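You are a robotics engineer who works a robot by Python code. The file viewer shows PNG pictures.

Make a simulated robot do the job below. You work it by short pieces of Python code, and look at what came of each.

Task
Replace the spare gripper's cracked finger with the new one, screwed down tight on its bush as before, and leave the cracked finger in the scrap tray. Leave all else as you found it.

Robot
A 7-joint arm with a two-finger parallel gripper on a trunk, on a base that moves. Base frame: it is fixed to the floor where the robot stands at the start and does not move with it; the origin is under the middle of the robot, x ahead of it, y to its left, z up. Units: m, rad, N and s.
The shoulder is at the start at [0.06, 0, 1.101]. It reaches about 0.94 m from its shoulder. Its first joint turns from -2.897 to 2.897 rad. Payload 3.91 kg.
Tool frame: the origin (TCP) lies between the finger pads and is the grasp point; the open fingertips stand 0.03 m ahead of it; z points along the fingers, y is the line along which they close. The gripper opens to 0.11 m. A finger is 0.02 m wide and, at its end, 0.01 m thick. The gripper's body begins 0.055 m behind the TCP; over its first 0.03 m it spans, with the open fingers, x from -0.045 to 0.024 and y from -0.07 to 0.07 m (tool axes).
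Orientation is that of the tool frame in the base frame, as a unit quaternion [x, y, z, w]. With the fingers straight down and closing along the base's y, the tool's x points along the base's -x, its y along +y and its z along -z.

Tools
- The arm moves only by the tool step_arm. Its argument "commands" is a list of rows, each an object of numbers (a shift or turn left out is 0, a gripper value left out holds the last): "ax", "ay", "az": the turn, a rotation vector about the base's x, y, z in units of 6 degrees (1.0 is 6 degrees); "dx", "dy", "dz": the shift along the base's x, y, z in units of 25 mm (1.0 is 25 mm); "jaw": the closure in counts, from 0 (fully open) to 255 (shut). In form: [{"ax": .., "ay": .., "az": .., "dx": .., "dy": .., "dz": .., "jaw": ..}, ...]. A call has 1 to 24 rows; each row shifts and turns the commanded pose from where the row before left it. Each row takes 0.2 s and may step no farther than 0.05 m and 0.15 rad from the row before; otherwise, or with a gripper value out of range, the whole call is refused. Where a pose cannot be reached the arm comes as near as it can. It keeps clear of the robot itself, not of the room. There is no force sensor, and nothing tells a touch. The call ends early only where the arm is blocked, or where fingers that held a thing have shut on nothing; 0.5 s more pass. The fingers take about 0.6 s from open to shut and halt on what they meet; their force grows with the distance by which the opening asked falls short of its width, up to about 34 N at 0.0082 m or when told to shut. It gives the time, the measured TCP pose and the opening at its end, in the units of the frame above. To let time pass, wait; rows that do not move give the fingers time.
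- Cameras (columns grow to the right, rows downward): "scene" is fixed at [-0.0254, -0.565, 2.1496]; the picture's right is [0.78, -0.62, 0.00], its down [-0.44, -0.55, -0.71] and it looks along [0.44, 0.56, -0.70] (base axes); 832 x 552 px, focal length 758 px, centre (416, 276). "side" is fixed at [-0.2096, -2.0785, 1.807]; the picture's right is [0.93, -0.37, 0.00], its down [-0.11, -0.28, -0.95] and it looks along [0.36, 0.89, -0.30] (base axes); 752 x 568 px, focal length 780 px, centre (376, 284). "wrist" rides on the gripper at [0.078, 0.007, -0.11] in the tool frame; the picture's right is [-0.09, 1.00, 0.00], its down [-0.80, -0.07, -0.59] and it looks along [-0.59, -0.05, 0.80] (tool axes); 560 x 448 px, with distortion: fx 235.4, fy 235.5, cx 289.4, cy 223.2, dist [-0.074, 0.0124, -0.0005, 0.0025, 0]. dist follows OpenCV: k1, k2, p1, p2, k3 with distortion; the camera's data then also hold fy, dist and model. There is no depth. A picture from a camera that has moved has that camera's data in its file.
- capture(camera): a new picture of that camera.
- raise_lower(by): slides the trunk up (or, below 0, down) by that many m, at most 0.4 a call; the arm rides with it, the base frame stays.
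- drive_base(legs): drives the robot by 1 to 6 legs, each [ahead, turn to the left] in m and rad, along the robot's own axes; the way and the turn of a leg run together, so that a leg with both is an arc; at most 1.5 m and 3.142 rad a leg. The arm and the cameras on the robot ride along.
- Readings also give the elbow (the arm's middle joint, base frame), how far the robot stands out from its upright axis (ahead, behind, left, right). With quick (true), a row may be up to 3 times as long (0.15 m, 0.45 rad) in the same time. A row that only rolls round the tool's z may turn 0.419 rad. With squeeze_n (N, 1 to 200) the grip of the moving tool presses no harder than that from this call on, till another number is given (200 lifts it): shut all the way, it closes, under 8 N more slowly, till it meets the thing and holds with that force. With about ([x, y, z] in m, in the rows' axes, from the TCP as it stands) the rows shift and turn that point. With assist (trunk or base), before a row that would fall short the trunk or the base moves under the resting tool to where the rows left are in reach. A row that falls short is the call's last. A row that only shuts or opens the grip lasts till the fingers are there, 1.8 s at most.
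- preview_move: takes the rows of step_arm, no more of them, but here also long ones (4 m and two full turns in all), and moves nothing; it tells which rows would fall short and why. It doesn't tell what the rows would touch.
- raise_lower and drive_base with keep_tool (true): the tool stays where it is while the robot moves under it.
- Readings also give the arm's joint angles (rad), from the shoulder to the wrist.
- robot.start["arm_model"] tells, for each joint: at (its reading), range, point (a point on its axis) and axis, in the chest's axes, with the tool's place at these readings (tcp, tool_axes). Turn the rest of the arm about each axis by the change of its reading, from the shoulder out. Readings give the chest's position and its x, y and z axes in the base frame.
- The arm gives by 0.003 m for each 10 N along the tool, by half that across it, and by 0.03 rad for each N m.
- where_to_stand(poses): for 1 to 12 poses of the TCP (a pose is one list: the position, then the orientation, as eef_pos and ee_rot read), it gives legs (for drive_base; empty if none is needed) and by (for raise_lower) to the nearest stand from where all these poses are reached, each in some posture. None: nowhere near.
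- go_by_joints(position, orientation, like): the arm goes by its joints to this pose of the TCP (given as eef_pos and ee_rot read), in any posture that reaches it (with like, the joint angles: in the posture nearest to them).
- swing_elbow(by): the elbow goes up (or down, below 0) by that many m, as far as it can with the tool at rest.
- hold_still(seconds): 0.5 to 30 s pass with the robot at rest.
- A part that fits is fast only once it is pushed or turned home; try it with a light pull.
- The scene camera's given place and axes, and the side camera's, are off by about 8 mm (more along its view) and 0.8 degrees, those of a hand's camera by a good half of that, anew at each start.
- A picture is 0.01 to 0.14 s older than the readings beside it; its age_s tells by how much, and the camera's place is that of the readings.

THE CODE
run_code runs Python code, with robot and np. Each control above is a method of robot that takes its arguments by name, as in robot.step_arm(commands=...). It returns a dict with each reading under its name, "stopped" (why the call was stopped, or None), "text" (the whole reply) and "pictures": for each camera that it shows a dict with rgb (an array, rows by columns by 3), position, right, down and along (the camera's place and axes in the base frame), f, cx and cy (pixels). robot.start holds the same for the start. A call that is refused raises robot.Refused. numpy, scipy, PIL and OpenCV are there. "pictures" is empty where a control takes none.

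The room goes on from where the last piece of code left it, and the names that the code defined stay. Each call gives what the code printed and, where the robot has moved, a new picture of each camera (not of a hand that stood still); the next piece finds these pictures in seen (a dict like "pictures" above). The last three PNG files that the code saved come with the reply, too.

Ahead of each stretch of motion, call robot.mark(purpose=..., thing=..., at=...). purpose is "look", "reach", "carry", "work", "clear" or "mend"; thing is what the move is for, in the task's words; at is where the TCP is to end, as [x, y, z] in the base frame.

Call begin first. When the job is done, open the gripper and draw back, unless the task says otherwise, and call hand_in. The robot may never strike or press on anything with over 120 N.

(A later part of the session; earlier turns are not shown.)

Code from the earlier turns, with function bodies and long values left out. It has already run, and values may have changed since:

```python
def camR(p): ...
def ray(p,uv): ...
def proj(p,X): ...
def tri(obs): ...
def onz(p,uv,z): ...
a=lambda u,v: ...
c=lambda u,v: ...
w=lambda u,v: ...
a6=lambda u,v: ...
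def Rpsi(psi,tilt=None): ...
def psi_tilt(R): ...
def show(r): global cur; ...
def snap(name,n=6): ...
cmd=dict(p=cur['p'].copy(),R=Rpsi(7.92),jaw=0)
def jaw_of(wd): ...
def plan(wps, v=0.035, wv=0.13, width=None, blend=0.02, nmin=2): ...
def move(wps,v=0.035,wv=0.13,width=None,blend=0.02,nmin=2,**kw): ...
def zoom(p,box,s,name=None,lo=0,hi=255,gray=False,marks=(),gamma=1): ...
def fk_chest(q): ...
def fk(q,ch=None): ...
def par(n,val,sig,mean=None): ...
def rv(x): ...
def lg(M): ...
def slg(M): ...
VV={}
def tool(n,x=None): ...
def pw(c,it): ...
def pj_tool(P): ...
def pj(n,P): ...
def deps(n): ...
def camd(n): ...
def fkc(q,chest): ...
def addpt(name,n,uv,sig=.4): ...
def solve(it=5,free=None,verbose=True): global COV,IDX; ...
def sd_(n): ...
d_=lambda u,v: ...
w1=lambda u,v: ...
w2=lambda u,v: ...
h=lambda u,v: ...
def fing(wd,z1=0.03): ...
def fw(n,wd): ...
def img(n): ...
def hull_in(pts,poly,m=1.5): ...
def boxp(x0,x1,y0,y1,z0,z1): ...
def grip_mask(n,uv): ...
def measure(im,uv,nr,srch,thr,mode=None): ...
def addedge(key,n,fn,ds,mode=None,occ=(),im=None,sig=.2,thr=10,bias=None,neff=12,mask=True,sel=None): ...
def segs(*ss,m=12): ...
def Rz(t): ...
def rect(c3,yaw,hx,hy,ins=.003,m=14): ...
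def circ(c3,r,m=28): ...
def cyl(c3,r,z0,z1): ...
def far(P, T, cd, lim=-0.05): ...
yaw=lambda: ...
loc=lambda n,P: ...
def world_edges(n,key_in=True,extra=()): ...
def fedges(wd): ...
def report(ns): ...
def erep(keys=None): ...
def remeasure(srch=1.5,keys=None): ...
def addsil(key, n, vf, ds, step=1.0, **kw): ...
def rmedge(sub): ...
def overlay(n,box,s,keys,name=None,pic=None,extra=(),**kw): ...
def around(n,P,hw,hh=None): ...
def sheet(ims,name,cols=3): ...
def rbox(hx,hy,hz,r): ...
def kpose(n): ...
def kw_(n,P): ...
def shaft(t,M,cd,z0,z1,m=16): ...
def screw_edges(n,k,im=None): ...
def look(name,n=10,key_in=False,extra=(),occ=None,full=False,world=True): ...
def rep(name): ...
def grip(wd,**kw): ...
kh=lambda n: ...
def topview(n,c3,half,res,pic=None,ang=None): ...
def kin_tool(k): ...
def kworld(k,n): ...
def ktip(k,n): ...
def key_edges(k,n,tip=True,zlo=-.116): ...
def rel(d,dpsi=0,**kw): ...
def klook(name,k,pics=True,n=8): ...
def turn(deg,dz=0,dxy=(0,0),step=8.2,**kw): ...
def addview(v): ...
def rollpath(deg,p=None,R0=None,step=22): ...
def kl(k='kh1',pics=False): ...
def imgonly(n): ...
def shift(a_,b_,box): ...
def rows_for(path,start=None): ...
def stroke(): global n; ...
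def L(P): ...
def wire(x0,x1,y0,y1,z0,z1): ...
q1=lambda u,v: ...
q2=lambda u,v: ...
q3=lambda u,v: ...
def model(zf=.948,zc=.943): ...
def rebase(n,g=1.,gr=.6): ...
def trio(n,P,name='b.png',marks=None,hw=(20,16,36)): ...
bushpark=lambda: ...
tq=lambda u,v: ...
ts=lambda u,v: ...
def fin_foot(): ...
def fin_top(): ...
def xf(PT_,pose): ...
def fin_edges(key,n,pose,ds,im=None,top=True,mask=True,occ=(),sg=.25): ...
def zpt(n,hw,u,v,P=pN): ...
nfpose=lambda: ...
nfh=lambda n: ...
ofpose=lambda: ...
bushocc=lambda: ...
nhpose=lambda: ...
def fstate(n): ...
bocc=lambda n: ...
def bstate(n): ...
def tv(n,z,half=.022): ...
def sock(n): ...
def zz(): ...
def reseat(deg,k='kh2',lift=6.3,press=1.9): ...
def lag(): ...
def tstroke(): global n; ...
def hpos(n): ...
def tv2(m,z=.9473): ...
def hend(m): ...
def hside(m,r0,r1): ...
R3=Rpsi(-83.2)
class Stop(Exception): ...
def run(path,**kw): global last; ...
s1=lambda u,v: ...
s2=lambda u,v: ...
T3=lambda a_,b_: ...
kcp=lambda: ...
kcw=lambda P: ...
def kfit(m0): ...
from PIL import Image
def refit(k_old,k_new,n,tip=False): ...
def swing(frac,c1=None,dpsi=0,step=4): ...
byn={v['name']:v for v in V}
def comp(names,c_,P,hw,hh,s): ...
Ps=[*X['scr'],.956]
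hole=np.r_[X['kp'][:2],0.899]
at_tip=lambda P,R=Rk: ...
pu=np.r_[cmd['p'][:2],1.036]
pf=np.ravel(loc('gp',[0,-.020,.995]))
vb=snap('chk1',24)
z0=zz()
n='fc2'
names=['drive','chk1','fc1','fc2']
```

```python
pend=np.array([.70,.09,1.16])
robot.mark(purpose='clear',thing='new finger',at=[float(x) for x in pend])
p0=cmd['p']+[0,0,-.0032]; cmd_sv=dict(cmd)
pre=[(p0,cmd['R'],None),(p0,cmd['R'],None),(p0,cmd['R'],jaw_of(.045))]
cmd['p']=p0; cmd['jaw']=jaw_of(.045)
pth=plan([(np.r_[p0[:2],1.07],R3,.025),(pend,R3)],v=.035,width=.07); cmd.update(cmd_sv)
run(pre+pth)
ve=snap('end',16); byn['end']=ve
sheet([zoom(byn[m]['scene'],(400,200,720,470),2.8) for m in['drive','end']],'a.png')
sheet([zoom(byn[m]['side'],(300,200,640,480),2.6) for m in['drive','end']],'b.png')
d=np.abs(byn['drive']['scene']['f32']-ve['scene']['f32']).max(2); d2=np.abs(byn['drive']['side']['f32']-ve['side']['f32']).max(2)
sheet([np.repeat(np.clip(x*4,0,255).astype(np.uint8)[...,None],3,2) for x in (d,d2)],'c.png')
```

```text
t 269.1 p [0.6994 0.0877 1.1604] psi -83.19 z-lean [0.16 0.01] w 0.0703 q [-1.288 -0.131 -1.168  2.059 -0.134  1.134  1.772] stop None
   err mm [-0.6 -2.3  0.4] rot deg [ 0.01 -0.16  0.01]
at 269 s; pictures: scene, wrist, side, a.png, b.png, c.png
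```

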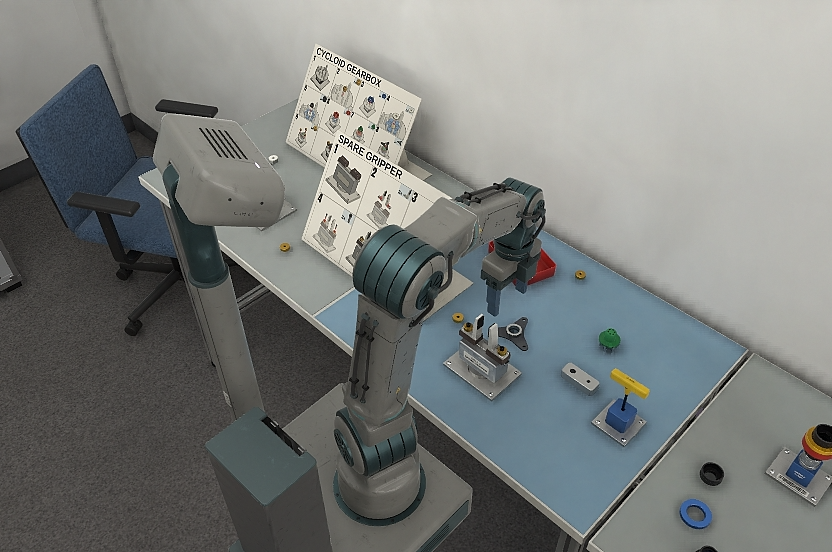

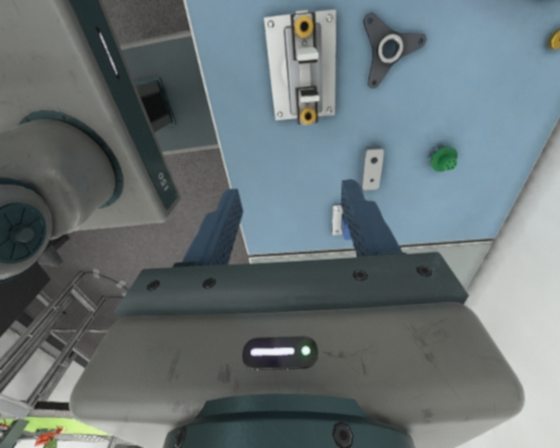

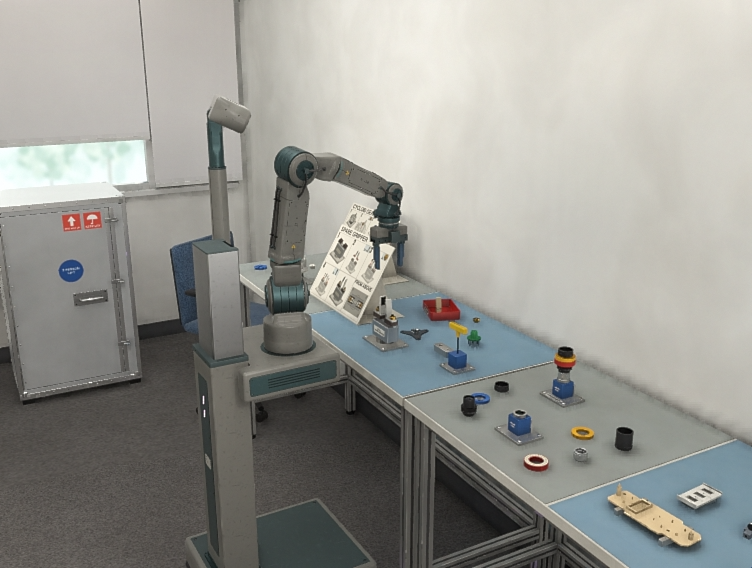

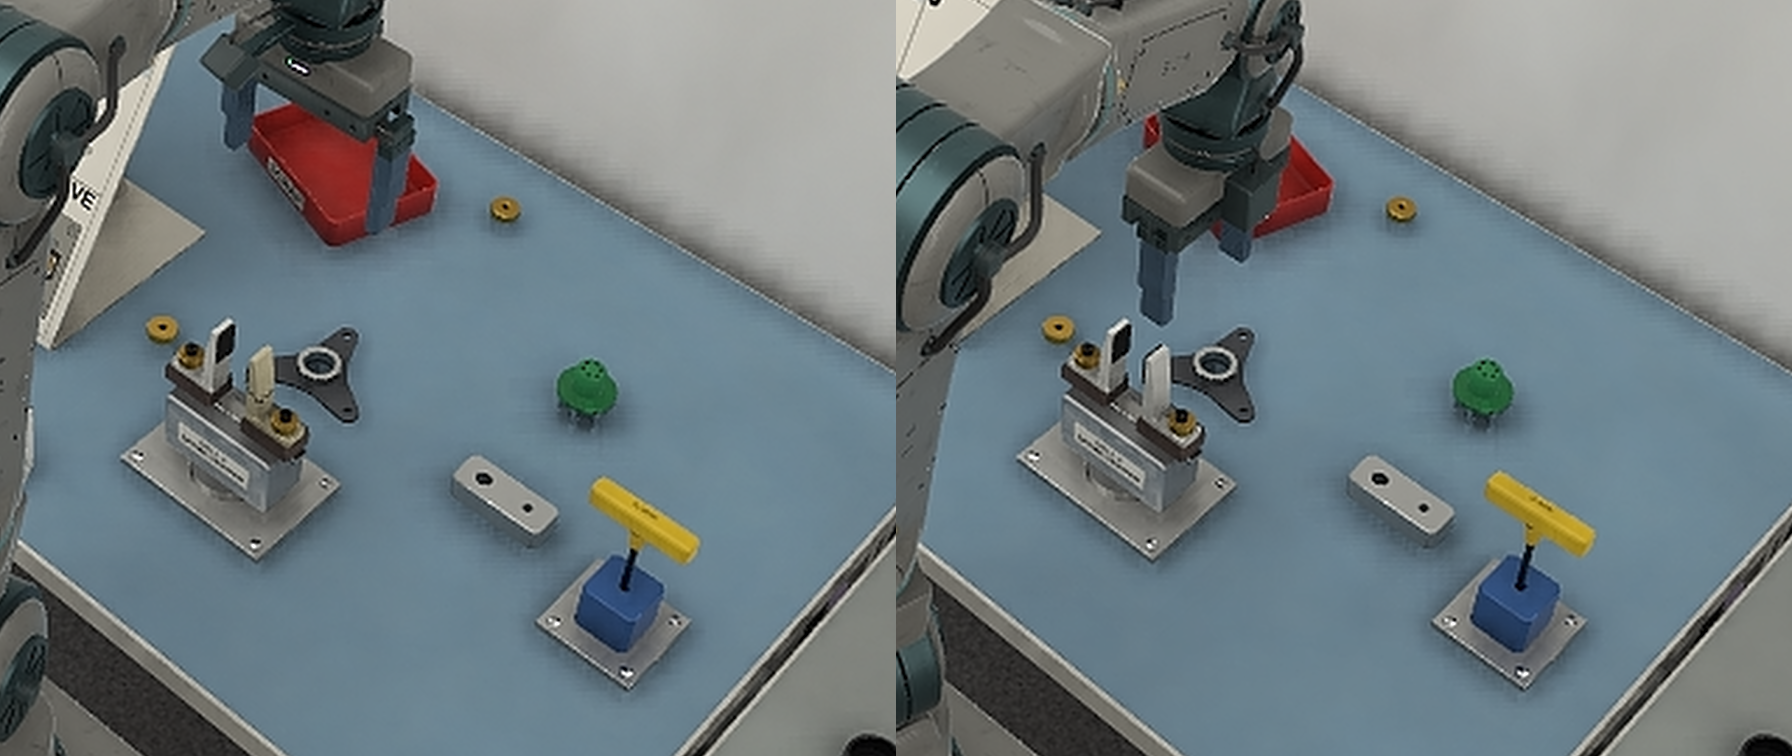

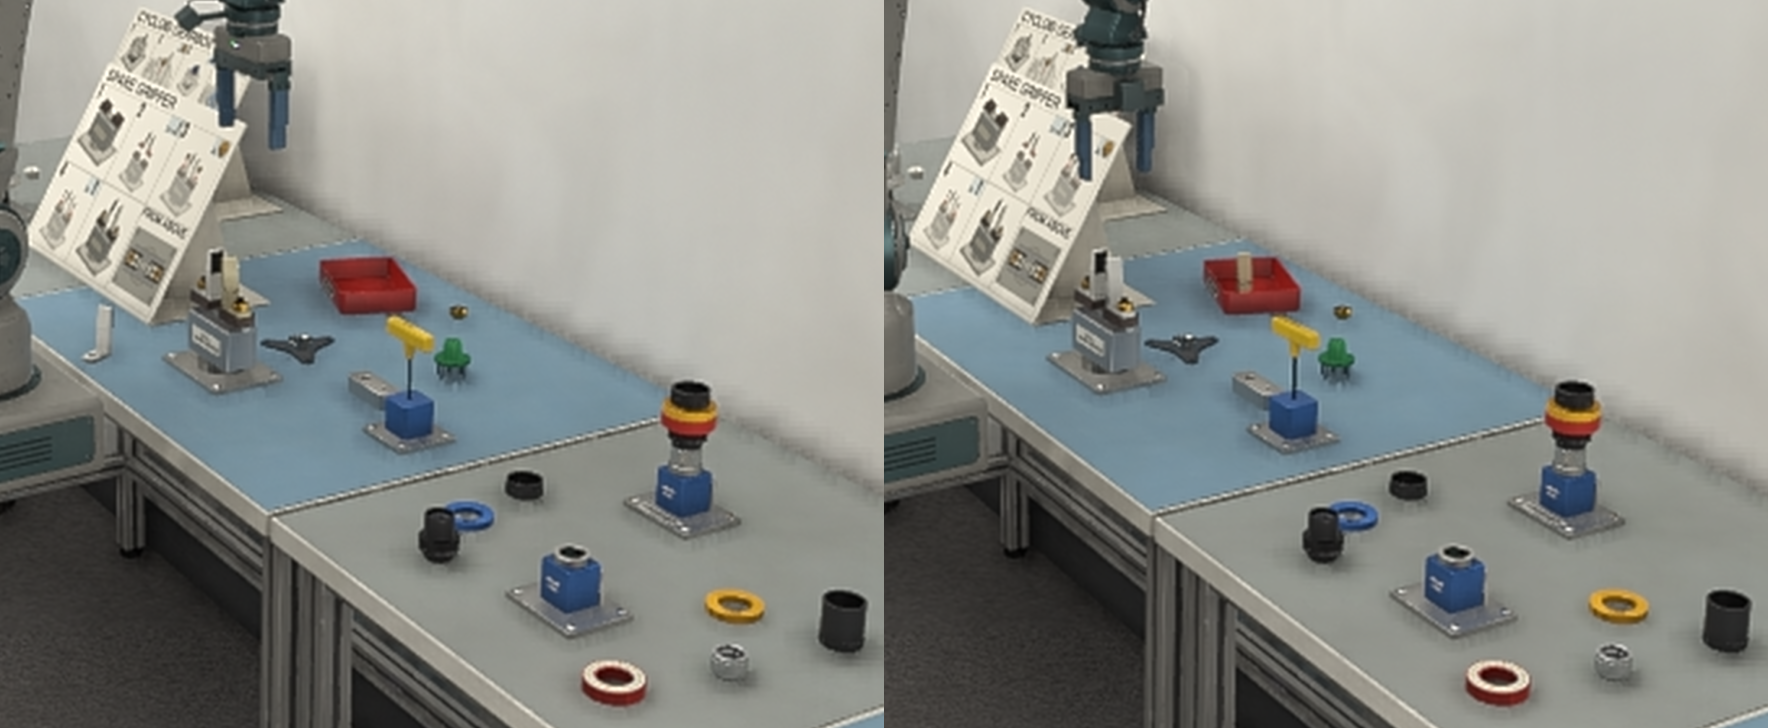

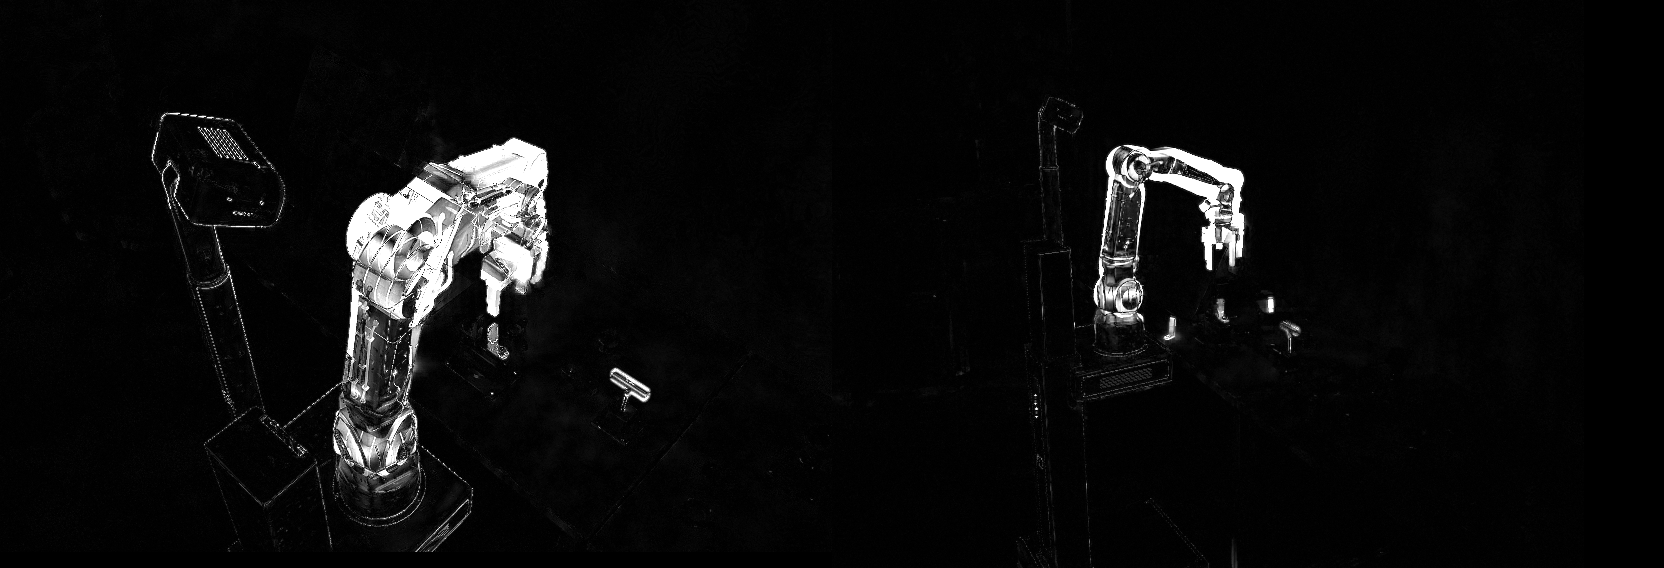

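```python
print(psi_tilt(byn['abovekey']['st']['R']),psi_tilt(byn['chk1']['st']['R']))
sheet([zoom(byn[m]['wrist'],(250,110,330,230),5) for m in['abovekey','chk1']]+comp(['drive','end'],'scene',[*hole[:2],.989],14,20,14),'a.png',4)
Pg=np.ravel(loc('gp',[0,0,.965]))
sheet(comp(['drive','end'],'scene',Pg,32,28,12)+comp(['drive','end'],'side',Pg,24,21,16),'b.png',2)
```

```text
(np.float64(-82.86759821145066), array([-0.0859,  0.0758])) (np.float64(-83.1909498203866), array([ 0.0096, -0.1617]))
at 269 s; pictures: a.png, b.png
```

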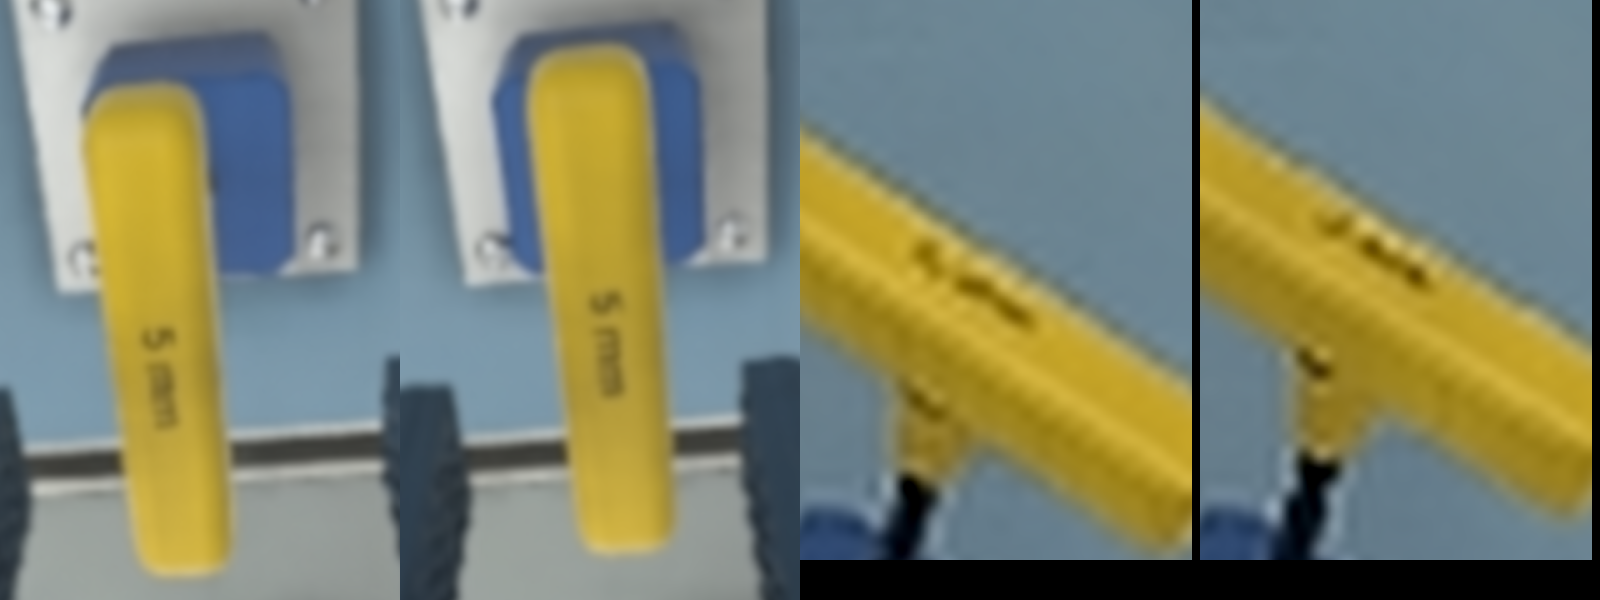

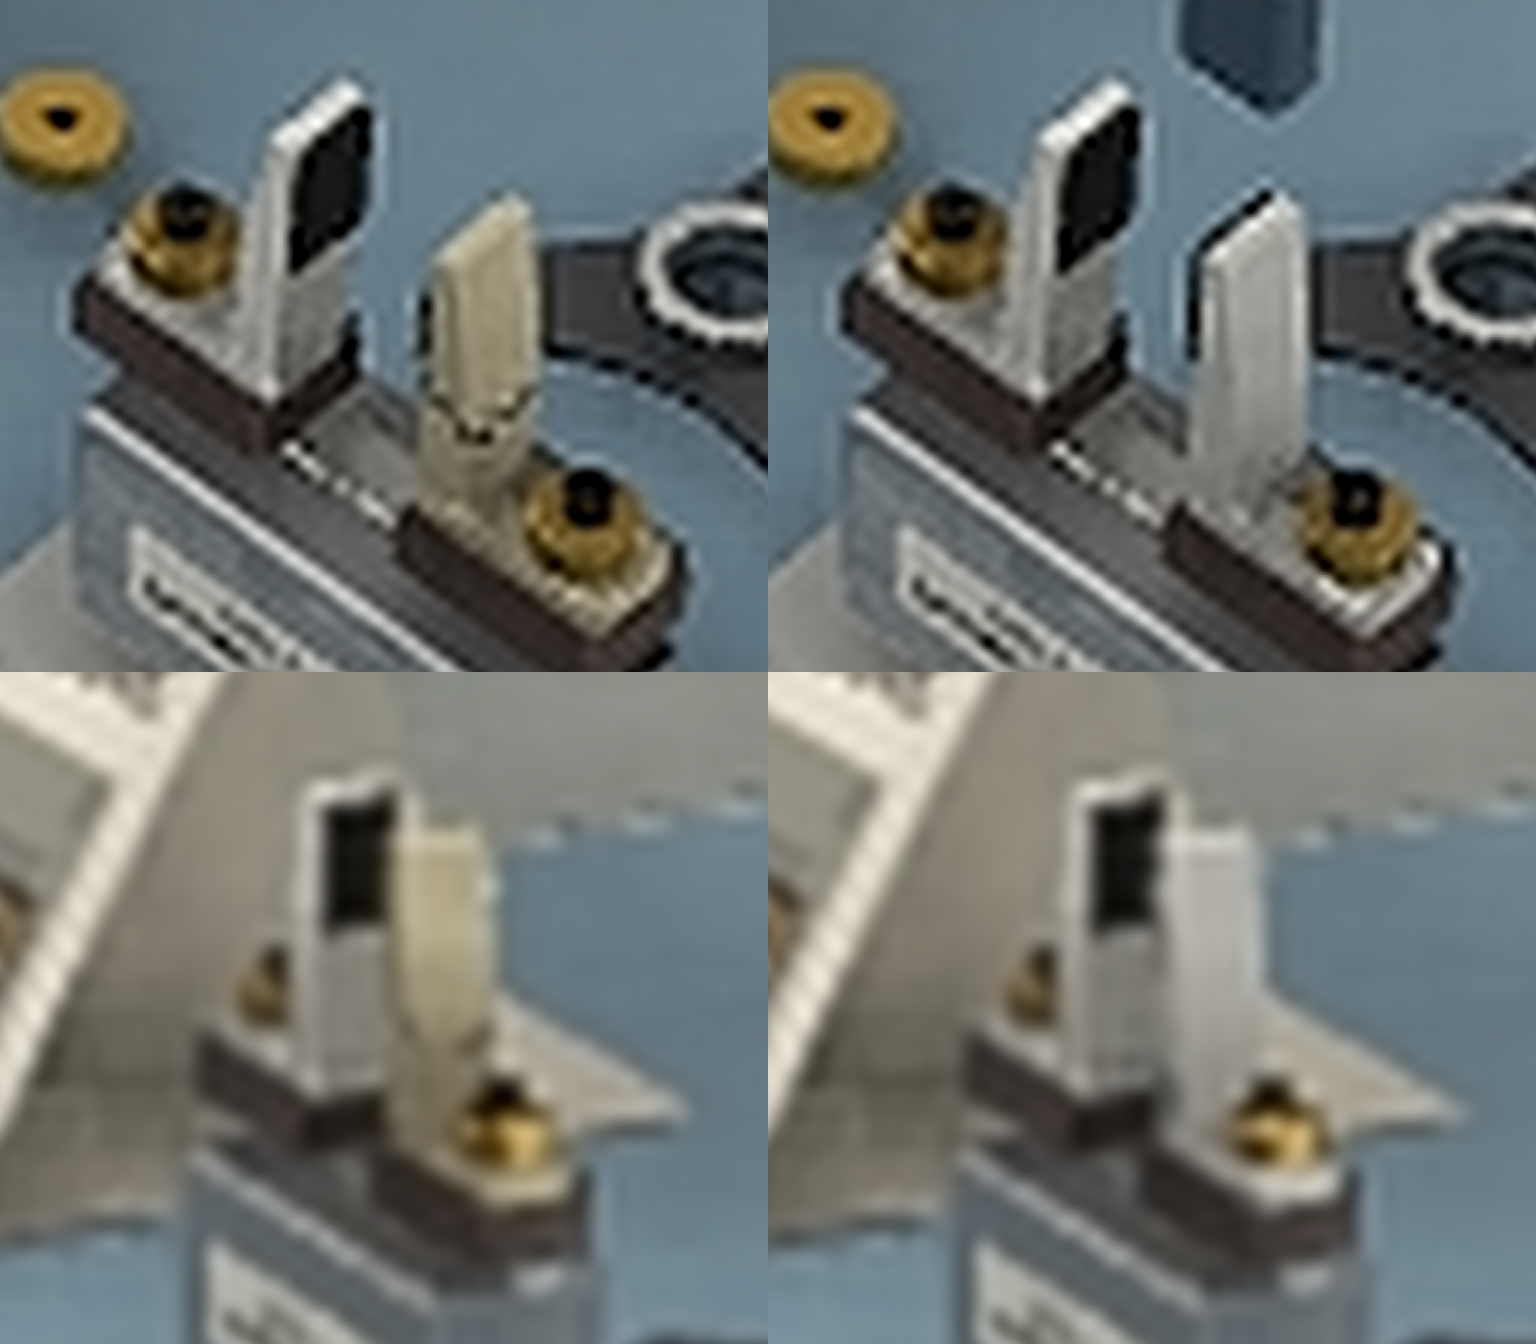

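Request:
hand_in()

```text
Handed in.
```

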